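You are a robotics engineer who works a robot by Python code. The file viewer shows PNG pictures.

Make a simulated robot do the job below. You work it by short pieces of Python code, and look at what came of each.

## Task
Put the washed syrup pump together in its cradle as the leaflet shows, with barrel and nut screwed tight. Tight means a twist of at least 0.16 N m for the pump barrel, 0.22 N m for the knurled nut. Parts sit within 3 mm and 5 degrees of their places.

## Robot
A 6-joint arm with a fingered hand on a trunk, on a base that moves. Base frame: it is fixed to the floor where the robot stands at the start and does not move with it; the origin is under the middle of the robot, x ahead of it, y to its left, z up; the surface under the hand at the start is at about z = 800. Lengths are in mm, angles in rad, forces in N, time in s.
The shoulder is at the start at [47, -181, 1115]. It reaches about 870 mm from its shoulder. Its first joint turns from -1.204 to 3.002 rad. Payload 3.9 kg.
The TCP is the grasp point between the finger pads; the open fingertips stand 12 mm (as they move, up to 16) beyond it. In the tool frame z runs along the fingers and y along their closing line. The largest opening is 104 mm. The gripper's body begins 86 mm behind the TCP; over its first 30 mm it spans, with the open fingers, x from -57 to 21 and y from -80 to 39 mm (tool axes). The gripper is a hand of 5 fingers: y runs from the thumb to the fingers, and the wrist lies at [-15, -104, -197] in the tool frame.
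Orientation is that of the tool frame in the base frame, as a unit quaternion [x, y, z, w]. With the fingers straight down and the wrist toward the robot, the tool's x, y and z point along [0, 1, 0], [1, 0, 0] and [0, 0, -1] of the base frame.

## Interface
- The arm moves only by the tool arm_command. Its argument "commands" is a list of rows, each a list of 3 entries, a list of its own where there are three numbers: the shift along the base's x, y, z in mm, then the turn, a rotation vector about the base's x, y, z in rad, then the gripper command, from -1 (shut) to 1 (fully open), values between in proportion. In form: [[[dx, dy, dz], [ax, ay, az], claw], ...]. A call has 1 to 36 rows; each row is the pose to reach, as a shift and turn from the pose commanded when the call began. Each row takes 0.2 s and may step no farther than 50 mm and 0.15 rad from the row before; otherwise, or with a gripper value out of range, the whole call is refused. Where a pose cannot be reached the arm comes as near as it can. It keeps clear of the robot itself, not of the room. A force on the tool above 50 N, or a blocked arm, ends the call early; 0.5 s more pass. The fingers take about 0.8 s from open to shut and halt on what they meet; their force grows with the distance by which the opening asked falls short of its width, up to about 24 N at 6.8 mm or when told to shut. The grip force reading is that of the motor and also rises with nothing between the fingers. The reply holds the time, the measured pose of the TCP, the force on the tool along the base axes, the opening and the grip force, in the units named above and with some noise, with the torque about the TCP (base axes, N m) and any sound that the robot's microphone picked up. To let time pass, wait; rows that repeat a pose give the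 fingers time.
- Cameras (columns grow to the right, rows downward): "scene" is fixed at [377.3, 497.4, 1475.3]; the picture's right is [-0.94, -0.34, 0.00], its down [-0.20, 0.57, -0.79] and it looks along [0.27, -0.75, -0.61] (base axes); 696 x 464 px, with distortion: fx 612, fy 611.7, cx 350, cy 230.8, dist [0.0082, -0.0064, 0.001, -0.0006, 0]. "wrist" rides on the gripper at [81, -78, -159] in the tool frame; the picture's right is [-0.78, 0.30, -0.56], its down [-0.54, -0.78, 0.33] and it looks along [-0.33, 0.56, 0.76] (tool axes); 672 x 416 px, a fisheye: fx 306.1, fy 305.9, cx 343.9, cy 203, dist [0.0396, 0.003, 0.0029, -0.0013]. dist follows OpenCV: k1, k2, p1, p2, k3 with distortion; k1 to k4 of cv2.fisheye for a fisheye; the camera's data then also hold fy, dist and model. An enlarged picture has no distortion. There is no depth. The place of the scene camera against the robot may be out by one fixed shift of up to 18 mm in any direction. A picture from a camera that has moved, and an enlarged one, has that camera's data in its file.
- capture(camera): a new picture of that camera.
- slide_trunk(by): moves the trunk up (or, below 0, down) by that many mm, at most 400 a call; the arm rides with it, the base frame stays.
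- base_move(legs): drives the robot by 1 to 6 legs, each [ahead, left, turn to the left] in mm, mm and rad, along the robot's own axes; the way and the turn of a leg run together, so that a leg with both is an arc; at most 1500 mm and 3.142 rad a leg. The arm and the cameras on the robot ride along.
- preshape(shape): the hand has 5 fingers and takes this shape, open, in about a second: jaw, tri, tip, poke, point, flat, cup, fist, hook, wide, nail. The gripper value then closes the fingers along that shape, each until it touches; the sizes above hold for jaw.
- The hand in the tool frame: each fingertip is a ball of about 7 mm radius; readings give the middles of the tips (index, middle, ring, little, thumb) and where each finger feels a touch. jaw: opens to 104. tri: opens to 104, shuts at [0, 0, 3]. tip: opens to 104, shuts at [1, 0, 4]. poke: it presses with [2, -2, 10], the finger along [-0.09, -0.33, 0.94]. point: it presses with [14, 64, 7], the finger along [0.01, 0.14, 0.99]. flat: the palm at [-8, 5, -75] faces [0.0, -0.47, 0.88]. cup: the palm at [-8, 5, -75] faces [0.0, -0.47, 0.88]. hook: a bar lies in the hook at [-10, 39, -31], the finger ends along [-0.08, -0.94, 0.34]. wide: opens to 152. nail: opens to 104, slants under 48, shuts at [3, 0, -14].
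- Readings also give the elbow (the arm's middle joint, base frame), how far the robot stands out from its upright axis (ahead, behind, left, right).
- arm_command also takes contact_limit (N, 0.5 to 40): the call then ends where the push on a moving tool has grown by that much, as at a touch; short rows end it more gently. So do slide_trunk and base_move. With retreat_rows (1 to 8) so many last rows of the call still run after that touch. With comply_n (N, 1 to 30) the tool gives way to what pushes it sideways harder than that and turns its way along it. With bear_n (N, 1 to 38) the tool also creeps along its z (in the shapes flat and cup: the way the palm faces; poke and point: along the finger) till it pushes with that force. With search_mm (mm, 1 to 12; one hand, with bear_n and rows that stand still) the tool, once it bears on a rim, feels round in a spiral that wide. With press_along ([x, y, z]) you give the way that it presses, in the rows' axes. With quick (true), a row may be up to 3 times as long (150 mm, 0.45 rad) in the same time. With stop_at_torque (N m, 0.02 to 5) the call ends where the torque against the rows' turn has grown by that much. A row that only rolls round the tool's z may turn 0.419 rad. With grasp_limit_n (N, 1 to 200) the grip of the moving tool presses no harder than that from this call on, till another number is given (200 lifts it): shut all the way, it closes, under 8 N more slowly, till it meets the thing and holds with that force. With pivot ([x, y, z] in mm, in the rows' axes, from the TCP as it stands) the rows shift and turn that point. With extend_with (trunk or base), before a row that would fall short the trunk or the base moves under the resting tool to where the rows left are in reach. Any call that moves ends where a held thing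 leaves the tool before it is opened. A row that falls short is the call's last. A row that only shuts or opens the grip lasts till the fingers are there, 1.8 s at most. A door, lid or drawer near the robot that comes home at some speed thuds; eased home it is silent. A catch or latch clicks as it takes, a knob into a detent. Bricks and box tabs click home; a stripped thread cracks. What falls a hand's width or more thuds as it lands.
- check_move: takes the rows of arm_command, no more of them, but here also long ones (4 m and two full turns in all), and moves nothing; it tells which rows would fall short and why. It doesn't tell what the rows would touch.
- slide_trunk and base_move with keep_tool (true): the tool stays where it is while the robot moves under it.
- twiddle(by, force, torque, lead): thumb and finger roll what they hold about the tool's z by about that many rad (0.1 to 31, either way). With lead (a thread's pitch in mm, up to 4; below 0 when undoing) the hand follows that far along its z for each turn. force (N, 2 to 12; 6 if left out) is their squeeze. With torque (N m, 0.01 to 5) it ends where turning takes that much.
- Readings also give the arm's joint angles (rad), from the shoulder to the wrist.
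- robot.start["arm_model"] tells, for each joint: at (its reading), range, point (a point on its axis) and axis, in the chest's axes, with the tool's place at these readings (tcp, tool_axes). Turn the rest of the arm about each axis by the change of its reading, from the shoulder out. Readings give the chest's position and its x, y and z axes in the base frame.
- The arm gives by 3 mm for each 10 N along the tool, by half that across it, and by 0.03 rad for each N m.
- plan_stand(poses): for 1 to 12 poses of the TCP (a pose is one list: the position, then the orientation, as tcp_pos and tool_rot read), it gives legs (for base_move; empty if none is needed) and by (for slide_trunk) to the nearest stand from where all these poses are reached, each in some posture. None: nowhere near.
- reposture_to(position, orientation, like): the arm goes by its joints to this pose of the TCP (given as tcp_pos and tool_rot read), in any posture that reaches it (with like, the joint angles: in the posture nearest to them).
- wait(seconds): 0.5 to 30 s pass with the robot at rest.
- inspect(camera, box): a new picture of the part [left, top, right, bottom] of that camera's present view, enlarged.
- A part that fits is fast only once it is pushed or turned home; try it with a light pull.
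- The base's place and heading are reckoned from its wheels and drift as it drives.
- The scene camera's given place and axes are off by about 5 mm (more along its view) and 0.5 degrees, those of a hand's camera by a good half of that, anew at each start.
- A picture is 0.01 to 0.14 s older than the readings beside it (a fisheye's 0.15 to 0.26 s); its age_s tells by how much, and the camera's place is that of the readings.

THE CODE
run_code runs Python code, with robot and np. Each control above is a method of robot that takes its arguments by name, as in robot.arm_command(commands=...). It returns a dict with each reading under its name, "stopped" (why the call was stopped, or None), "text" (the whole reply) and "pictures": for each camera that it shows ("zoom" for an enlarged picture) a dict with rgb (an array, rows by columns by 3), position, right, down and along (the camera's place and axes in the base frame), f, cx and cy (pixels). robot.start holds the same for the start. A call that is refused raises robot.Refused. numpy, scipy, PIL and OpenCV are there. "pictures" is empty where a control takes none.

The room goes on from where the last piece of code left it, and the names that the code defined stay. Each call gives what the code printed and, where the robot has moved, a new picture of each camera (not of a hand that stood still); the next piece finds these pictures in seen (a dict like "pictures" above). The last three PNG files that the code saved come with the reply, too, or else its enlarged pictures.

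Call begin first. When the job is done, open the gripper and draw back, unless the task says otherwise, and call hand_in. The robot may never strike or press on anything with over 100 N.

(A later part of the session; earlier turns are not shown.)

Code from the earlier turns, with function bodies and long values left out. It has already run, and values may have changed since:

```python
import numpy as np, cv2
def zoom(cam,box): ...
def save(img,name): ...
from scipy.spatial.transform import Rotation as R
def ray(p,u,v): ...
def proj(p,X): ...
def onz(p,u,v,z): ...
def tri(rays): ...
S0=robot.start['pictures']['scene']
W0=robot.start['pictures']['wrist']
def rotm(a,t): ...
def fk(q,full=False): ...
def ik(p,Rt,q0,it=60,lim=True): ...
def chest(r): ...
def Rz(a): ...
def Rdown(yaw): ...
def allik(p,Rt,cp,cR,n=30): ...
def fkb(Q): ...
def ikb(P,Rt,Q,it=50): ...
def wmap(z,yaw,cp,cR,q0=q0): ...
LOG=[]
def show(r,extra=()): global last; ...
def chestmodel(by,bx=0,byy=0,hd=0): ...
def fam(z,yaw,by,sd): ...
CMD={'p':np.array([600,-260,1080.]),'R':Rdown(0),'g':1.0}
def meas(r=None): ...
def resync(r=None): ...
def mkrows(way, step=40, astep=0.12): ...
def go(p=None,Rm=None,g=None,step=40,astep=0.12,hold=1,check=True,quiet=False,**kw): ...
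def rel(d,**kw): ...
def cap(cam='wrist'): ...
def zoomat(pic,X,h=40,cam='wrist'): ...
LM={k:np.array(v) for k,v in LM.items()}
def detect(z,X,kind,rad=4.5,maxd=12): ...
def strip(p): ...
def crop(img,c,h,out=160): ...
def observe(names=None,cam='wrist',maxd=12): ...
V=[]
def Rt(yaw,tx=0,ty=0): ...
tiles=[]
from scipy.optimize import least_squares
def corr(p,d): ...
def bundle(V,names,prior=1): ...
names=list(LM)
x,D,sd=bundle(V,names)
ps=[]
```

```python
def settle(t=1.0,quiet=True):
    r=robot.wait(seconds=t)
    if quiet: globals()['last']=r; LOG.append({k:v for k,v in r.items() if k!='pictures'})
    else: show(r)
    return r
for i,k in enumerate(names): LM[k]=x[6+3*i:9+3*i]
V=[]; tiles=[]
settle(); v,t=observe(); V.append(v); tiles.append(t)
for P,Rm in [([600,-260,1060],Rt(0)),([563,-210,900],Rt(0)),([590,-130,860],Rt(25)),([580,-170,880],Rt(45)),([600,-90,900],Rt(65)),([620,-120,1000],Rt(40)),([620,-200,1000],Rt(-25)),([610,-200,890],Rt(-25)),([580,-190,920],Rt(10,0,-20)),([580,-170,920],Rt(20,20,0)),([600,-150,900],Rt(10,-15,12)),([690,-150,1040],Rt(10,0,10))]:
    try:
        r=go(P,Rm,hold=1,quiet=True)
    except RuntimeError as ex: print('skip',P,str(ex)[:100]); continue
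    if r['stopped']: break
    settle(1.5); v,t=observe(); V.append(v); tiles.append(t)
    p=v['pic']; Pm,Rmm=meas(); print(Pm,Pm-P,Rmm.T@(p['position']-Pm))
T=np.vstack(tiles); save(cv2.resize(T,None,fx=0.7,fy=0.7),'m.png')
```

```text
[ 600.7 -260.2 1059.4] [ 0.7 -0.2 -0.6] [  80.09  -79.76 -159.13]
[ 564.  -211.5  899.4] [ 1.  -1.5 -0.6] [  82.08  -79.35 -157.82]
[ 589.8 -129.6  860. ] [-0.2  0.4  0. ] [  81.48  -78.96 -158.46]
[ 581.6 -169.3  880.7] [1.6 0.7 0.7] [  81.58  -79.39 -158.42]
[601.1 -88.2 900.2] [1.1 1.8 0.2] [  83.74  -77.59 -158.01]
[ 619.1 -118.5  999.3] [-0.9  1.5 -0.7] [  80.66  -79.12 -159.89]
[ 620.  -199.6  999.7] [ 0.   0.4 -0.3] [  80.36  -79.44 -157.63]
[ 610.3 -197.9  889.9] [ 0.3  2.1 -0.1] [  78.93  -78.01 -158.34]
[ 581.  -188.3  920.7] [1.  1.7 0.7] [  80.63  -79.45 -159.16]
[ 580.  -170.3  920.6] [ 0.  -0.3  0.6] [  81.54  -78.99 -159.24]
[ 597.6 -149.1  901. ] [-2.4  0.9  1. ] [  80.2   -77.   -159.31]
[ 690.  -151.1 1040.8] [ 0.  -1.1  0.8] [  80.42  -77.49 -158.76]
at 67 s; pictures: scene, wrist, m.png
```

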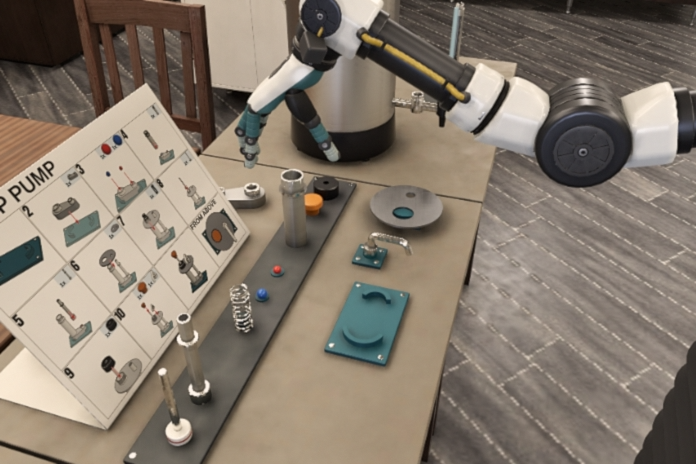

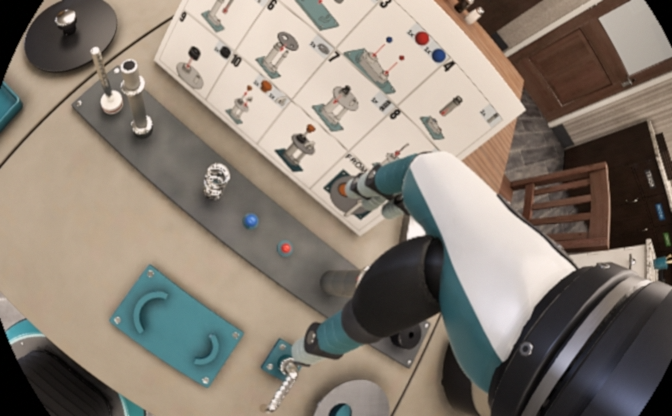

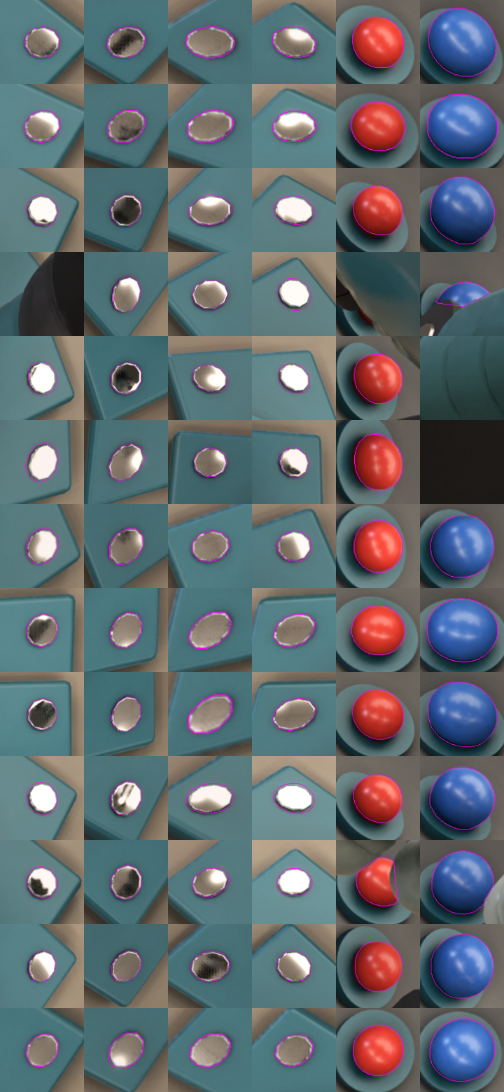

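```python
V[3]['obs'].pop('blue',None); V[10]['obs'].pop('red',None); V[10]['obs'].pop('blue',None)
x,D,sd=bundle(V,names)
def rep(x,D,sd):
    print(x[:3],np.degrees(x[3:6]),sd[:3],np.degrees(sd[3:6])); print(x[6:].reshape(-1,3))
    E=np.array([d[2] for d in D]); print('rms',np.sqrt((E**2).sum(1).mean()))
    for i in sorted(set(d[0] for d in D)):
        e=np.array([d[2] for d in D if d[0]==i]); print(i,e.mean(0),e.std(0))
rep(x,D,sd)
import copy
V2=[]
for v in V:
    Pm,Rmm=meas(v['r']); o={}
    for k,(p,uv) in v['obs'].items():
        q=dict(p); q['position']=Pm+Rmm@np.array([81,-78.7,-158.7]); o[k]=(q,uv)
    V2.append({'obs':o})
x2,D2,sd2=bundle(V2,names); rep(x2,D2,sd2)
```

```text
[-0.51 -2.08  0.88] [-0.22 -0.11  0.02] [0.45 0.47 0.58] [0.08 0.07 0.06]
[[ 598.4  -179.68  807.43]
 [ 526.63 -182.17  807.25]
 [ 522.06  -50.57  806.97]
 [ 593.87  -48.    806.47]
 [ 730.98 -163.87  813.78]
 [ 729.16 -104.18  813.91]]
rms 0.7117415656950409
0 [ 0.3  -0.8  -0.04] [0.03 0.12 0.14]
1 [-0.05  0.26  0.02] [0.03 0.03 0.05]
2 [ 0.52 -0.37  0.32] [0.08 0.16 0.23]
3 [ 0.56 -0.59  0.23] [0.09 0.18 0.18]
4 [-0.43  0.49 -0.1 ] [0.13 0.08 0.16]
5 [ 0.07 -0.78  0.06] [0.12 0.14 0.21]
6 [0.63 0.25 0.1 ] [0.25 0.14 0.07]
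7 [-0.2  -0.39  0.07] [0.15 0.16 0.07]
8 [ 0.09  0.33 -0.01] [0.07 0.03 0.08]
9 [-0.33 -0.17 -0.13] [0.25 0.15 0.11]
10 [0.14 0.22 0.06] [0.06 0.1  0.04]
11 [-0.85  0.65 -0.52] [0.14 0.1  0.36]
12 [-0.46  0.12 -0.07] [0.33 0.13 0.11]
[ 1.31 -3.04  0.74] [ 0.02 -0.33 -0.37] [0.48 0.5  0.45] [0.08 0.07 0.06]
[[ 599.92 -178.95  809.9 ]
 [ 528.45 -182.02  809.92]
 [ 522.75  -51.1   809.81]
 [ 594.24  -47.88  809.13]
 [ 732.23 -162.16  815.68]
 [ 730.04 -102.54  815.32]]
rms 0.8560661748805684
0 [ 0.1  -0.07 -0.01] [0.08 0.1  0.05]
1 [-0.11 -0.01 -0.02] [0.03 0.06 0.03]
2 [0.16 0.89 0.1 ] [0.11 0.07 0.18]
3 [ 0.15 -0.65  0.14] [0.14 0.23 0.21]
4 [-0.54 -0.19 -0.25] [0.1  0.17 0.13]
5 [-1.45  0.31 -0.5 ] [0.27 0.09 0.33]
6 [ 0.88 -0.71  0.28] [0.11 0.07 0.24]
7 [-0.87  0.63 -0.15] [0.09 0.14 0.24]
8 [ 0.05 -0.51  0.04] [0.1  0.07 0.14]
9 [-0.1  -0.21 -0.02] [0.11 0.14 0.1 ]
10 [-0.16  1.    0.18] [0.03 0.08 0.24]
11 [ 0.76 -0.21  0.25] [0.18 0.19 0.19]
12 [ 0.28  0.26 -0.11] [0.26 0.16 0.08]
at 67 s; pictures: none, as the robot has not moved
```

```python
cmds=[([620,-260,980],Rt(10,-10,10))]+[([600,-260,1060],Rt(0)),([563,-210,900],Rt(0)),([590,-130,860],Rt(25)),([580,-170,880],Rt(45)),([600,-90,900],Rt(65)),([620,-120,1000],Rt(40)),([620,-200,1000],Rt(-25)),([610,-200,890],Rt(-25)),([580,-190,920],Rt(10,0,-20)),([580,-170,920],Rt(20,20,0)),([600,-150,900],Rt(10,-15,12)),([690,-150,1040],Rt(10,0,10))]
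def camR(p): return np.stack([p['right'],p['down'],p['along']],1)
Rtc=R.from_matrix(np.array([meas(v['r'])[1].T@camR(v['pic']) for v in V])).mean().as_matrix()
ptc=np.mean([meas(v['r'])[1].T@(v['pic']['position']-meas(v['r'])[0]) for v in V],0); print(ptc,Rtc.T)
def blend(w,wr):
    out=[]
    for v,(P,Rc) in zip(V,cmds):
        Pm,Rmm=meas(v['r']); o={}; p=v['pic']
        Rb=R.from_matrix(np.array([camR(p),Rmm@Rtc,Rc@Rtc])).mean(weights=np.array(wr)+1e-9).as_matrix(); Rtool=Rb@Rtc.T
        pos=w[0]*p['position']+w[1]*(Pm+Rtool@ptc)+w[2]*(np.array(P)+Rtool@ptc)
        for k,(pp,uv) in v['obs'].items():
            q=dict(pp); q['position']=pos; q['right'],q['down'],q['along']=Rb.T; o[k]=(q,uv)
        out.append({'obs':o})
    return out
for w in ([1,0,0],[0,1,0],[0,0,1],[.5,.5,0],[.5,0,.5],[.34,.33,.33]):
  for wr in ([1,0,0],[0,0,1]):
    x2,D2,sd2=bundle(blend(w,wr),names); E=np.array([d[2] for d in D2]); print(w,wr,'rms %.2f'%np.sqrt((E**2).sum(1).mean()),x2[:3],np.degrees(x2[3:6]),x2[6:9],x2[6:].reshape(-1,3)[:,2])
for v,(P,Rc) in zip(V,cmds):
    Pm,Rmm=meas(v['r']); Rt_=camR(v['pic'])@Rtc.T; Pc=v['pic']['position']-Rt_@ptc
    print(Pm-P,Pc-P,np.degrees(R.from_matrix(Rmm@Rc.T).as_rotvec()),np.degrees(R.from_matrix(Rt_@Rc.T).as_rotvec()))
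```

```text
[  81.05  -78.77 -158.64] [[-0.78  0.3  -0.56]
 [-0.53 -0.78  0.33]
 [-0.33  0.56  0.76]]
[1, 0, 0] [1, 0, 0] rms 0.71 [-0.52 -2.07  0.87] [-0.22 -0.1   0.01] [ 598.39 -179.68  807.42] [807.42 807.24 806.95 806.45 813.79 813.92]
[1, 0, 0] [0, 0, 1] rms 1.11 [ 0.5  -3.49  1.11] [-0.3  -0.56 -0.28] [ 598.46 -178.56  808.94] [808.94 809.06 808.39 807.3  814.27 814.5 ]
[0, 1, 0] [1, 0, 0] rms 0.82 [ 1.49 -3.46  0.73] [ 0.02 -0.3  -0.32] [ 600.39 -178.85  810.  ] [810.   809.8  809.72 809.24 815.93 815.65]
[0, 1, 0] [0, 0, 1] rms 0.91 [ 3.46 -4.4   1.42] [-0.18 -0.67 -0.41] [ 600.46 -179.08  810.7 ] [810.7  811.24 810.73 809.76 815.98 815.81]
[0, 0, 1] [1, 0, 0] rms 0.86 [ 0.55 -5.92  3.05] [-0.88  0.14  0.18] [ 600.13 -180.89  808.83] [808.83 809.19 807.77 807.11 814.6  814.55]
[0, 0, 1] [0, 0, 1] rms 1.04 [ 2.02 -6.56  3.62] [-1.01 -0.13  0.23] [ 600.31 -180.84  809.75] [809.75 810.37 809.17 808.03 814.91 815.23]
[0.5, 0.5, 0] [1, 0, 0] rms 0.54 [ 0.35 -3.    0.61] [-0.12 -0.19 -0.15] [ 599.46 -179.07  808.66] [808.66 808.64 808.35 807.89 814.86 814.79]
[0.5, 0.5, 0] [0, 0, 1] rms 0.78 [ 1.77 -3.66  1.52] [-0.18 -0.62 -0.36] [ 599.67 -178.83  809.28] [809.28 809.63 809.4  808.4  814.96 814.83]
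[0.5, 0, 0.5] [1, 0, 0] rms 0.62 [-0.21 -3.89  1.7 ] [-0.51  0.05  0.06] [ 599.24 -180.21  808.12] [808.12 808.35 807.44 806.94 814.13 814.15]
[0.5, 0, 0.5] [0, 0, 1] rms 0.93 [ 1.23 -5.07  2.41] [-0.69 -0.31  0.02] [ 599.44 -179.82  809.17] [809.17 809.73 809.05 807.99 814.35 814.63]
[0.34, 0.33, 0.33] [1, 0, 0] rms 0.47 [ 0.14 -3.69  1.5 ] [-0.33 -0.05 -0.06] [ 599.64 -179.7   808.57] [808.57 808.63 807.96 807.52 814.59 814.56]
[0.34, 0.33, 0.33] [0, 0, 1] rms 0.75 [ 1.58 -4.52  2.1 ] [-0.44 -0.41 -0.18] [ 599.88 -179.53  809.25] [809.25 809.75 809.17 808.28 814.74 814.79]
[ 1.7 -0.5  0.5] [ 0.77  0.31 -0.07] [ 0.06 -0.04 -0.19] [ 0.07  0.03 -0.12]
[ 0.7 -0.2 -0.6] [-0.16 -1.37  0.04] [0.16 0.32 0.24] [0.1  0.27 0.23]
[ 1.  -1.5 -0.6] [ 0.27 -0.7  -1.36] [0.16 0.32 0.24] [0.09 0.37 0.23]
[-0.2  0.4  0. ] [-0.26  0.53  0.08] [ 0.12  0.19 -0.09] [ 0.03  0.09 -0.05]
[1.6 0.7 0.7] [0.77 1.   0.46] [-0.11  0.04 -0.03] [-0.03  0.05  0.06]
[1.1 1.8 0.2] [-0.81  4.08 -0.39] [ 0.07  0.34 -0.07] [ 0.1   0.33 -0.08]
[-0.9  1.5 -0.7] [-1.2   1.1   0.35] [0.05 0.1  0.2 ] [0.11 0.2  0.18]
[ 0.   0.4 -0.3] [-1.08 -0.18 -1.2 ] [ 0.16 -0.04  0.25] [ 0.1  -0.05  0.13]
[ 0.3  2.1 -0.1] [-0.02 -0.56 -0.15] [ 0.16 -0.04  0.25] [ 0.02 -0.04  0.18]
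[1.  1.7 0.7] [0.24 1.43 0.82] [ 0.04  0.14 -0.11] [ 0.08  0.19 -0.04]
[ 0.  -0.3  0.6] [-0.49 -0.25  1.22] [-0.13 -0.18  0.23] [-0.14 -0.14  0.19]
[-2.4  0.9  1. ] [-0.6   0.56  1.28] [ 0.04  0.09 -0.06] [ 0.09  0.12 -0.12]
[ 0.  -1.1  0.8] [ 1.23 -1.09  0.47] [-0.18  0.16 -0.21] [-0.05  0.23 -0.16]
at 67 s; pictures: none, as the robot has not moved
```

```python
Vb=blend([.34,.33,.33],[1,0,0])
def bundle2(V,names):
    n=len(V); m=len(names)
    def res(x,det=False):
        out=[]; L=x[6:6+3*m].reshape(-1,3); PV=x[6+3*m:].reshape(-1,6)
        for i,v in enumerate(V):
            for k,(p,uv) in v['obs'].items():
                q=corr(corr(p,x[:6]),PV[i]); e=(proj(q,L[names.index(k)])[0]-uv)/q['f']*np.linalg.norm(L[names.index(k)]-q['position'])
                out+=list(e/0.1)
        if det: return np.array(out)*0.1
        return np.r_[out,x[:3]/3,x[3:6]/0.005,(PV[:,:3]/0.35).ravel(),(PV[:,3:]/0.0008).ravel(),(L[:4,2]-L[:4,2].mean())/0.1]
    x0=np.r_[np.zeros(6),np.concatenate([LM[k] for k in names]),np.zeros(6*n)]
    sc=np.r_[1,1,1,.003,.003,.003,np.ones(3*m),np.tile([1,1,1,.003,.003,.003],n)]
    s=least_squares(res,x0,x_scale=sc); sd=np.sqrt(np.diag(np.linalg.inv(s.jac.T@s.jac)))
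    return s.x,sd,res(s.x,True)
xb,sdb,eb=bundle2(Vb,names)
print(xb[:3],np.degrees(xb[3:6]),sdb[:3],np.degrees(sdb[3:6]),eb.std()); print(xb[6:24].reshape(-1,3),sdb[6:24].reshape(-1,3)); PV=xb[24:].reshape(-1,6); print(PV[:,:3].std(0),np.degrees(PV[:,3:].std(0)))
DW=xb[:6].copy()
for i,k in enumerate(names): LM[k]=xb[6+3*i:9+3*i]
print(np.linalg.norm(LM['c1']-LM['c2']),np.linalg.norm(LM['c2']-LM['c3']),np.linalg.norm(LM['c3']-LM['c4']),np.linalg.norm(LM['c4']-LM['c1']))
print('handle',tri([ray(S0,320,24),ray(W0,513,125)]))
pw=V[-1]['pic']; print('leaflet TR',tri([ray(S0,146,84),ray(pw,523,110)]),'BR',tri([ray(S0,251,233),ray(pw,358,236)]))
```

```text
[ 1.2  -2.64  0.47] [-0.03 -0.15  0.03] [0.46 0.39 0.55] [0.07 0.06 0.08] 0.0585744872618645
[[ 600.2  -179.61  808.07]
 [ 528.29 -182.25  808.15]
 [ 523.49  -50.52  808.08]
 [ 595.35  -47.88  808.04]
 [ 733.2  -163.64  814.59]
 [ 731.12 -103.77  815.08]] [[0.28 0.29 0.63]
 [0.27 0.27 0.63]
 [0.34 0.31 0.63]
 [0.35 0.34 0.62]
 [0.37 0.45 0.65]
 [0.38 0.45 0.65]]
[0.34 0.22 0.29] [0.02 0.03 0.03]
71.96082291431131 131.8207431176054 71.90110717909748 131.81987686208865
handle (array([ 799.34, -522.08, 1094.74]), [5.4, 5.4])
leaflet TR (array([ 984.65, -248.21, 1064.29]), [7.3, 7.3]) BR (array([ 818.36, -238.18,  824.22]), [4.5, 4.5])
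at 67 s; pictures: none, as the robot has not moved
```

```python
BT={'th':0.0,'t':np.zeros(3)}   # world = Rz(th)@reported + t
def toW(p): return Rz(BT['th'])@np.array(p,float)+BT['t']
def toB(p): return Rz(BT['th']).T@(np.array(p,float)-BT['t'])
def setpose(p,pos,Rc):
    q=dict(p); q['position']=np.array(pos); q['right'],q['down'],q['along']=Rc.T.copy(); return q
def nominal(pic,usecmd=True):
    Pm,Rmm=meas(); Rc=camR(pic); u,s,vt=np.linalg.svd(Rc); Rc=u@vt; Rtool=Rc@Rtc.T
    est=[pic['position']-Rtool@ptc,Pm]
    if usecmd and np.linalg.norm(CMD['p']-np.mean(est,0))<3: est.append(CMD['p'])
    P=np.mean(est,0); P=toW(P); Rtool=Rz(BT['th'])@Rtool
    return P,Rtool
def camfrom(pic,P,Rtool): return corr(setpose(pic,P+Rtool@ptc,Rtool@Rtc),DW)
SCREWS=['c1','c2','c3','c4']
class View:
    def __init__(s,lms=None,wait=1.0,usecmd=True,maxd=4,verbose=True):
        if wait: settle(wait)
        s.raw=cap(); s.P,s.R=nominal(s.raw,usecmd); s.P0,s.R0=s.P.copy(),s.R.copy(); s.pic=camfrom(s.raw,s.P,s.R); s.r=last; s.obs={}; s.z={}; s.cmd=(CMD['p'].copy(),CMD['R'].copy())
        for k in (SCREWS if lms is None else lms):
            z=s.zoom(LM[k],45)
            if z is None: continue
            b=detect(z,LM[k],k,maxd=maxd)
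            if b is None: continue
            X=LM[k]; sc=z['f']/((X-z['position'])@z['along']); o,d=ray(z,*b[1])
            ca=max((X-z['position'])@z['along']/np.linalg.norm(X-z['position']),0.1)
            exp=(np.pi*sc**2/ca)*({'red':6.5**2,'blue':8.5**2}.get(k) or (4*4*abs(d[2])+8*1.0*np.hypot(d[0],d[1])/np.pi))
            ar=cv2.contourArea(b[2])/exp
            if 0.8<ar<1.45 and b[3]>0.85: s.obs[k]=(strip(z),b[1])
        if len(s.obs)>=1 and maxd<=4:
            def res(x):
                out=[]
                for k,(z,uv) in s.obs.items():
                    q=camfrom(z,s.P0+x[:3],R.from_rotvec(x[3:]).as_matrix()@s.R0)
                    out+=list((proj(q,LM[k])[0]-uv)/q['f']*np.linalg.norm(LM[k]-q['position'])/0.12)
                return np.r_[out,x[:3]/0.5,x[3:]/0.001]
            sol=least_squares(res,np.zeros(6),x_scale=[1,1,1,.003,.003,.003],loss='soft_l1',f_scale=2)
            s.P=s.P0+sol.x[:3]; s.R=R.from_rotvec(sol.x[3:]).as_matrix()@s.R0; s.pic=camfrom(s.raw,s.P,s.R)
            if verbose: print(' view',list(s.obs),'shift',sol.x[:3],'res',(np.abs(sol.fun[:-6]).max()*0.12).round(2),'P',s.P)
    def zoom(s,X,h=45,name=None):
        z=zoomat(s.pic,X,h)
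        if z is None: return None
        z=camfrom(z,s.P,s.R); z['P']=s.P.copy(); z['R']=s.R.copy()
        if name: s.z[name]=z
        return z
def goW(p=None,Rm=None,**kw):
    return go(None if p is None else toB(p),None if Rm is None else Rz(BT['th']).T@Rm,**kw)
PARTS={'body':([890,-328,825],50),'barrel':([738,-250,880],70),'knob':([745,-340,825],40),'nut':([743,-403,825],40),'lid':([582,-385,830],75),'spout':([585,-258,835],55)}
go([640,-260,1060],Rt(0),quiet=True)
go([650,-395,1060],Rt(0)); vA=View()
for k,(X,h) in PARTS.items(): vA.zoom(X,h,k)
for k in ('body','barrel','lid'): save(vA.z[k]['rgb'],k+'.png')
```

```text
t 69.2 tcp [651.7, -395.7, 1057.0] rv° [0.2 0.2 0.2] F [0.7, 0.1, 0.8] T [-0.03, 0.01, -0.03] gap 103.4 gf 0.1 q [ 1.04  0.36  0.    1.19  0.34 -1.58 -0.13] stop None
 view ['c1', 'c2'] shift [ 0.33 -0.16  0.02] res 0.05 P [ 651.8  -396.08 1057.34]
at 70 s; pictures: scene, wrist, body.png, barrel.png, lid.png
```

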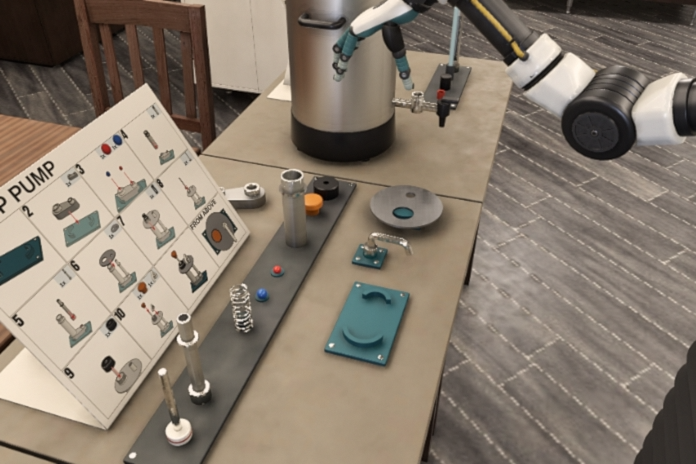

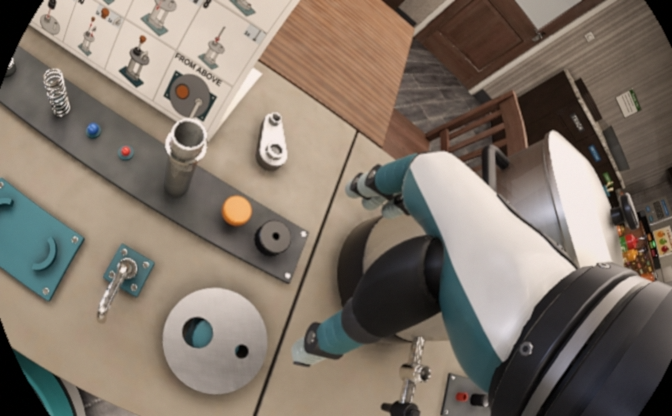

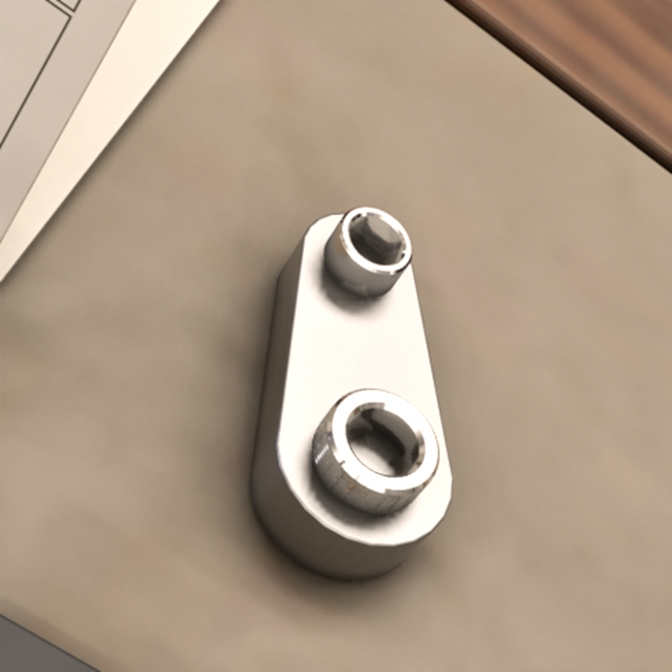

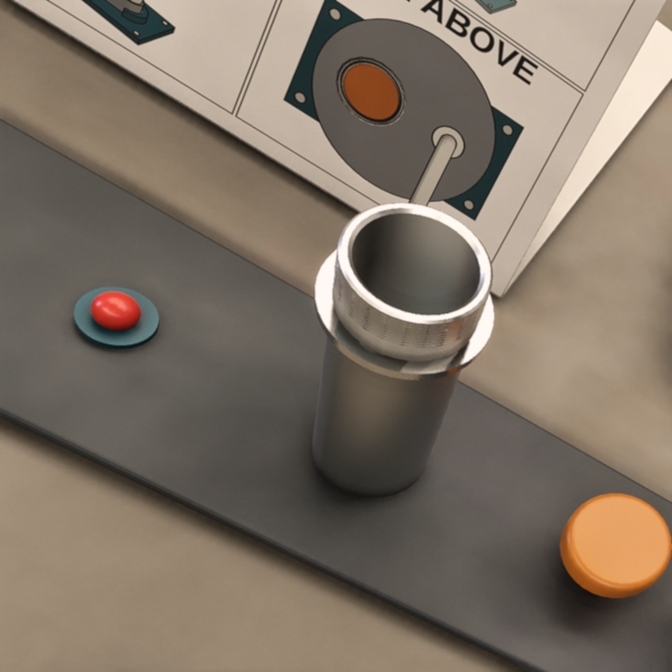

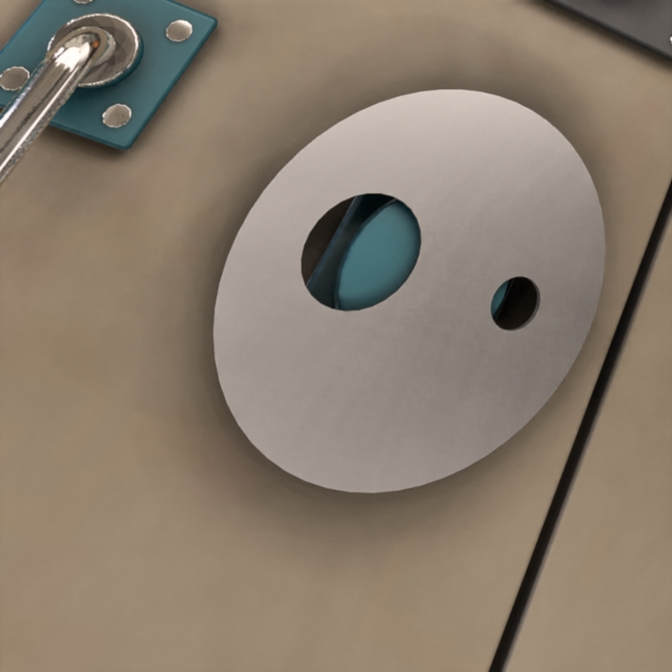

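```python
go([560,-400,930],Rt(0)); vB=View()
for k,(X,h) in PARTS.items(): vB.zoom(X,h,k)
go([620,-300,1040],Rt(0),quiet=True)
go([690,-260,1040],Rt(-40,0,10)); vC=View()
for k,(X,h) in PARTS.items(): vC.zoom(X,h,k)
save(vB.raw['rgb'],'vB.png')
save(np.hstack([vB.z['body']['rgb'],vC.z['body']['rgb']]),'body.png')
save(np.hstack([vB.z['barrel']['rgb'],vC.z['barrel']['rgb']]),'barrel.png')
```

```text
t 71.5 tcp [556.6, -401.3, 928.4] rv° [ 0.1 -0.1  0.2] F [0.9, 0.6, -0.4] T [0.02, -0.02, 0.01] gap 103.4 gf 0.1 q [ 0.5   0.52  0.    1.63  0.51 -1.44  0.03] stop None
 view ['c1', 'c2'] shift [0.7  0.68 0.43] res 0.04 P [ 558.22 -400.54  928.8 ]
t 75.5 tcp [689.5, -260.6, 1039.3] rv° [ -3.6  10.  -40.2] F [0.8, -0.8, 0.9] T [0.01, 0.0, 0.0] gap 103.4 gf 0.0 q [ 1.27 -0.06  0.    0.64 -0.43 -1.56  0.65] stop None
 view ['c1', 'c2', 'c4'] shift [-0.23 -0.09 -0.35] res 0.06 P [ 689.16 -260.59 1039.07]
at 76 s; pictures: scene, wrist, vB.png, body.png, barrel.png
```

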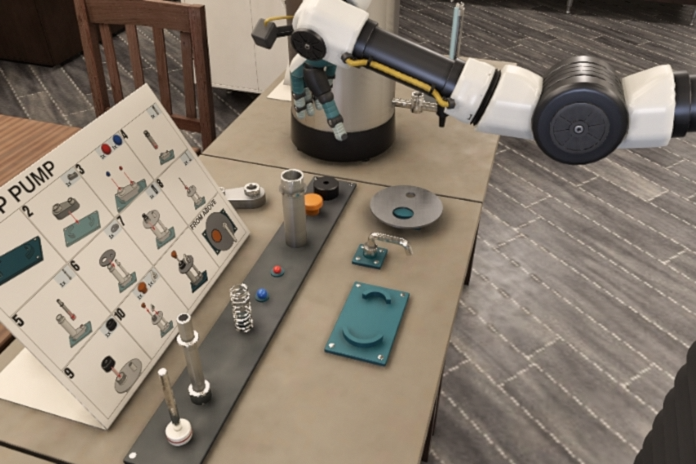

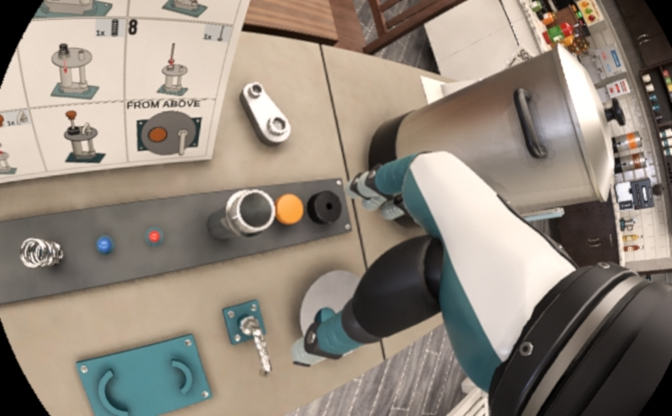

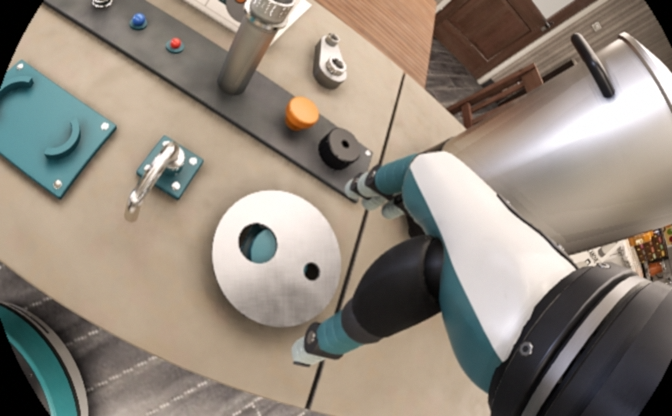

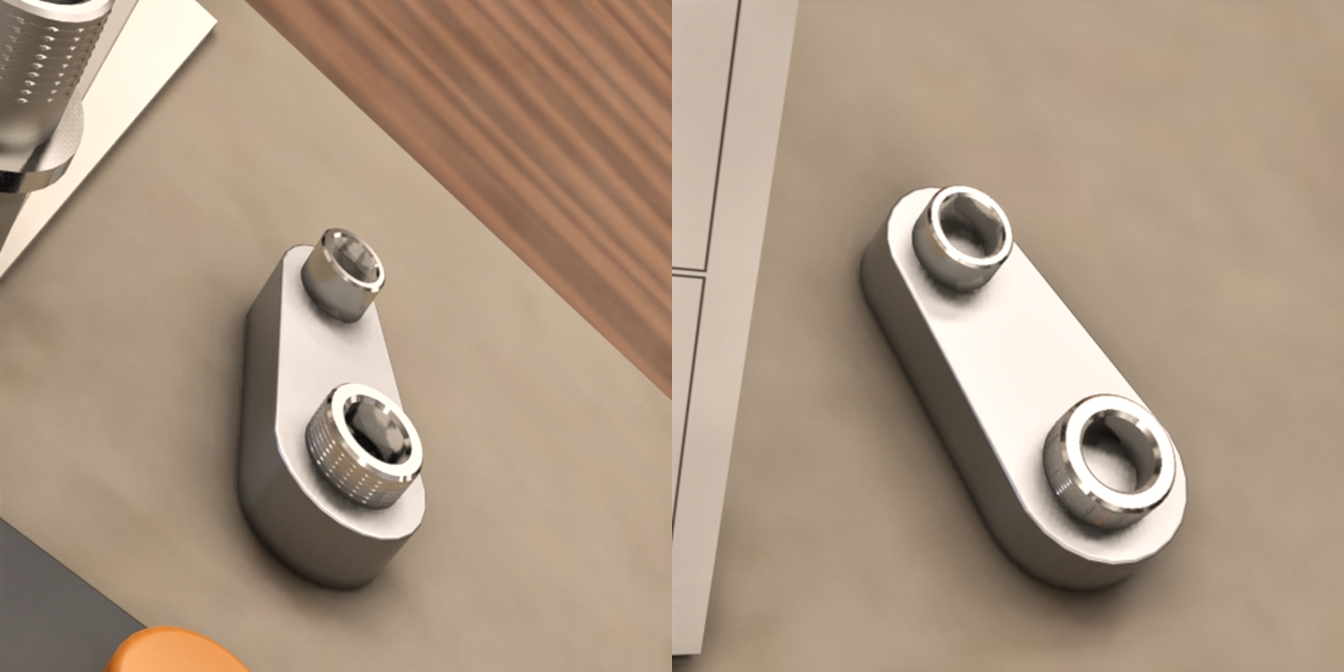

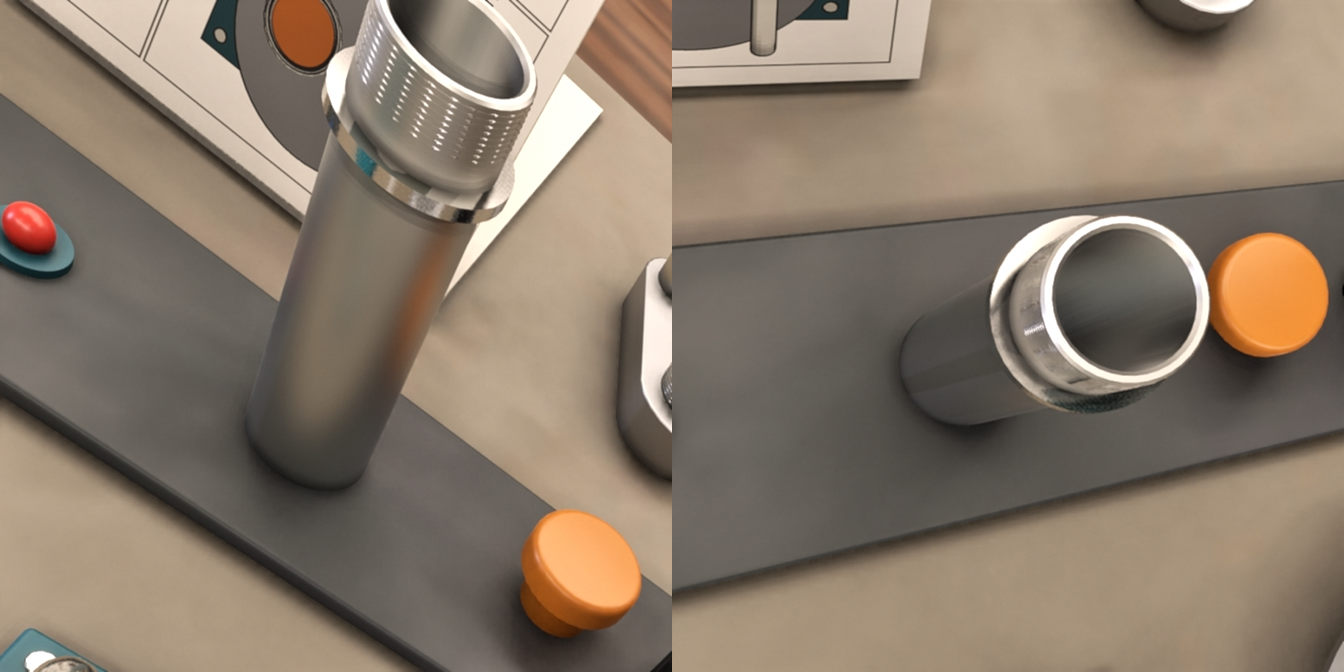

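```python
def fitc(obs,x0,fix={}):
    # obs: list of (pic,[(u,v),..]); x0=(x,y,z,r)
    free=[i for i in range(4) if i not in fix]
    def full(p):
        x=np.array(x0,float); x[free]=p
        for i,v in fix.items(): x[i]=v
        return x
    def res(p):
        x=full(p); out=[]
        for pic,pts in obs:
            for u,v in pts:
                X=onz(pic,u,v,x[2]); out.append(np.hypot(*(X[:2]-x[:2]))-x[3])
        return out
    s=least_squares(res,np.array(x0,float)[free]); return full(s.x),np.abs(s.fun).max().round(2)
def circ(c,n=90,axis=None):
    t=np.linspace(0,2*np.pi,n,endpoint=False)
    if axis is None: return np.c_[c[0]+c[3]*np.cos(t),c[1]+c[3]*np.sin(t),np.full(n,c[2])]
    a=np.array(axis)/np.linalg.norm(axis); e1=np.cross(a,[0,1,0]); e1/=np.linalg.norm(e1); e2=np.cross(a,e1)
    return np.array(c[:3])+c[3]*(np.outer(np.cos(t),e1)+np.outer(np.sin(t),e2))
def over(pic,cs,pts=(),col=(0,255,0),n=48,axis=None):
    im=pic['rgb'].copy()
    for c in cs:
        for u,v in proj(pic,circ(c,n,axis)): cv2.circle(im,(int(round(u*16)),int(round(v*16))),18,col,-1,cv2.LINE_AA,4)
    for X in pts:
        u,v=proj(pic,X)[0]; cv2.drawMarker(im,(int(round(u)),int(round(v))),(255,0,255),cv2.MARKER_CROSS,12,1)
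    return im
def edgefit(pics,c0,fix={},w=(1.5,0.8,0.5),sign=0,arc=None,n=72):
    # refine a horizontal circle on image edges; sign=+1: brighter outside, -1: brighter inside
    c=np.array(c0,float)
    for wi in w:
        obs=[]
        for pic in pics:
            g=cv2.GaussianBlur(pic['rgb'].astype(np.float32),(0,0),0.8); pts=[]; H,W=g.shape[:2]
            t=np.linspace(0,2*np.pi,n,endpoint=False)
            if arc is not None: t=np.radians(np.linspace(arc[0],arc[1],n))
            for a in t:
                rr=c[3]+np.linspace(-wi,wi,31); X=np.c_[c[0]+rr*np.cos(a),c[1]+rr*np.sin(a),np.full(31,c[2])]; uv=proj(pic,X)
                if uv.min()<1 or uv[:,0].max()>W-2 or uv[:,1].max()>H-2: continue
                pr=cv2.remap(g,uv[None,:,0].astype(np.float32),uv[None,:,1].astype(np.float32),cv2.INTER_LINEAR)[0]
                d=pr[2:]-pr[:-2]; s=np.linalg.norm(d,axis=1) if sign==0 else sign*d.sum(1)
                j=s.argmax(); px=np.linalg.norm(uv[2]-uv[0])
                if 0<j<len(s)-1 and s[j]/px>4: pts.append(uv[j+1])
            obs.append((pic,pts))
        free=[i for i in range(4) if i not in fix]
        def full(p):
            x=c.copy(); x[free]=p
            for i,v in fix.items(): x[i]=v
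            return x
        RY=[ray(pic,*p) for pic,pts in obs for p in pts]; O=np.array([r_[0] for r_ in RY]); Dd=np.array([r_[1] for r_ in RY])
        def res(p):
            x=full(p); X=O+Dd*((x[2]-O[:,2])/Dd[:,2])[:,None]; return np.hypot(X[:,0]-x[0],X[:,1]-x[1])-x[3]
        s=least_squares(res,c[free],loss='cauchy',f_scale=0.2); c=full(s.x)
    return c,(len(RY),np.median(np.abs(s.fun)).round(2))
bA,bB,bC=[v.z['body'] for v in (vA,vB,vC)]
big,e=tri([ray(bA,383,440),ray(bB,376,432),ray(bC,1120-672,451)]); sm,e2=tri([ray(bA,376,240),ray(bB,353,259),ray(bC,970-672,227)]); print(big,e,sm,e2,np.linalg.norm(big-sm))
print(fitc([(bA,[(277,440),(290,490),(330,529),(390,545),(440,522),(452,485)]),(bB,[(275,430),(292,478),(335,520),(390,539),(424,510)]),(bC,[(1030-672,515),(1070-672,550),(1120-672,561),(1170-672,535),(1186-672,490)])],[868,-343,820,20]))
print(fitc([(bA,[(252,490),(270,540),(310,570),(350,578),(390,567)]),(bB,[(240,490),(262,545),(310,580),(345,587)]),(bC,[(1000-672,545),(1040-672,578),(1080-672,589),(1120-672,580)])],[868,-343,800,20]))
tA,tB,tC=[v.z['barrel'] for v in (vA,vB,vC)]
bt,e=tri([ray(tA,415,262),ray(tC,1125-672,297)]); print(bt,e)
ci=edgefit([tA,tB,tC],[*bt,14],sign=1); print(ci)
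print('bottom',fitc([(tA,[(313,450),(330,480),(370,494),(410,483)]),(tB,[(247,420),(270,465),(320,489),(355,481)]),(tC,[(903-672,355),(905-672,390),(930-672,415),(970-672,425)])],[738,-250,805,17]))
print('flange',fitc([(tA,[(315,290),(330,330),(370,363),(420,375),(470,360),(494,315)]),(tB,[(326,85),(345,130),(390,180),(450,210),(500,203),(515,180)]),(tC,[(1085-672,216),(1030-672,235),(998-672,280),(1000-672,340),(1050-672,390)])],[738,-250,915,21]))
save(np.hstack([over(p,[ci[0]]) for p in (tA,tC)]),'a.png')
```

```text
[ 867.18 -342.39  832.31] [0.3, 0.2, 0.2] [ 919.27 -313.47  832.74] [0.3, 0.0, 0.3] 59.57895565503759
(array([ 867.61, -342.4 ,  819.94,   23.61]), np.float64(0.34))
(array([ 865.07, -342.31,  799.31,   21.79]), np.float64(0.56))
[ 738.07 -249.03  940.47] [0.2, 0.2]
(array([ 737.71, -249.56,  941.34,   15.24]), (160, np.float64(0.12)))
bottom (array([ 737.4 , -249.46,  808.21,   17.86]), np.float64(0.66))
flange (array([ 738.07, -250.23,  917.96,   22.02]), np.float64(1.67))
at 76 s; pictures: a.png
```

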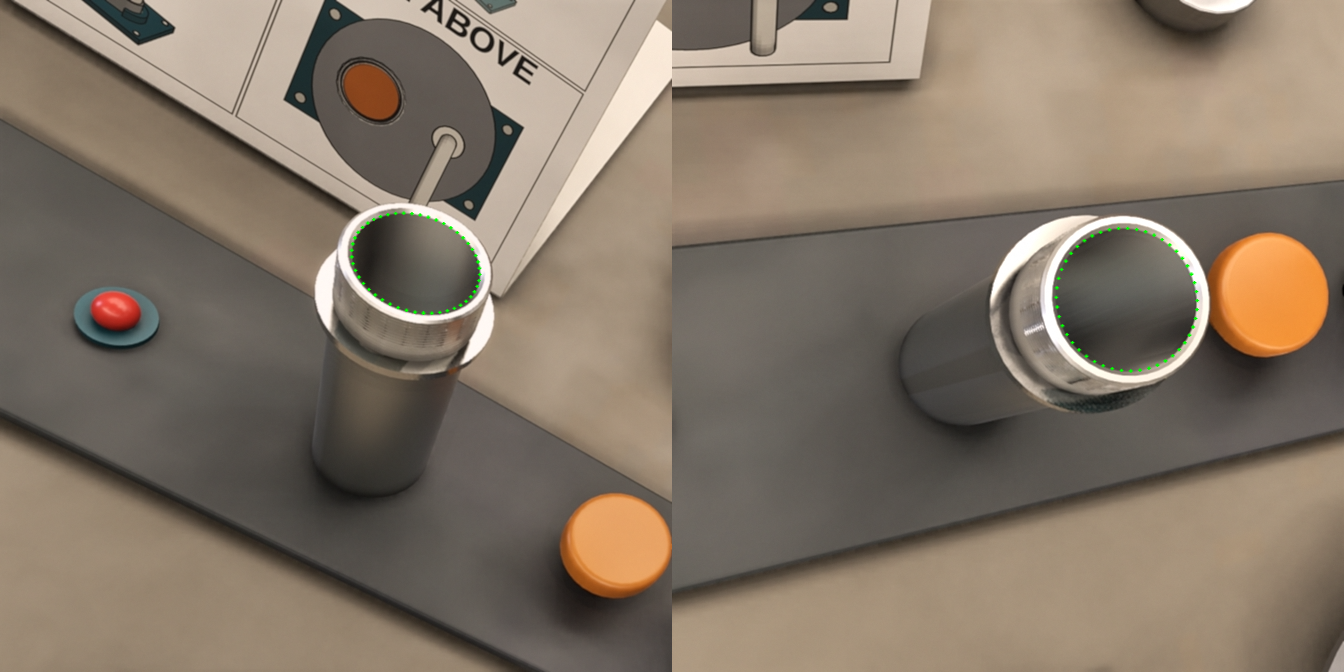

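```python
save(np.hstack([vA.z['spout']['rgb'],vB.z['spout']['rgb'],vC.z['spout']['rgb']]),'spout.png')
save(np.hstack([vA.z['nut']['rgb'],vB.z['nut']['rgb'],vC.z['nut']['rgb']]),'nut.png')
save(np.hstack([vA.z['knob']['rgb'],vB.z['knob']['rgb'],vC.z['knob']['rgb']]),'knob.png')
lA,lB=vA.z['lid'],vB.z['lid']
c0,_=fitc([(lA,[(214,330),(300,150),(450,89),(605,250),(520,430),(370,493)])],[580,-385,830,60],{2:830})
print(c0); L=edgefit([lA,lB],c0,w=(4,2,1,0.5)); print(L)
for pts in ([(301,262),(370,193),(421,240),(345,310)],[(491,305),(520,276),(540,298),(512,330)]):
    c0,_=fitc([(lA,pts)],[580,-385,830,10],{2:L[0][2]}); print(edgefit([lA,lB],c0,sign=1))
```

```text
[ 581.95 -393.43  830.     65.14]
(array([ 582.09, -394.31,  824.99,   65.92]), (144, np.float64(0.05)))
(array([ 581.05, -368.34,  825.28,   19.09]), (144, np.float64(0.06)))
(array([ 583.29, -428.24,  825.17,    9.16]), (144, np.float64(0.07)))
at 76 s; pictures: none, as the robot has not moved
```

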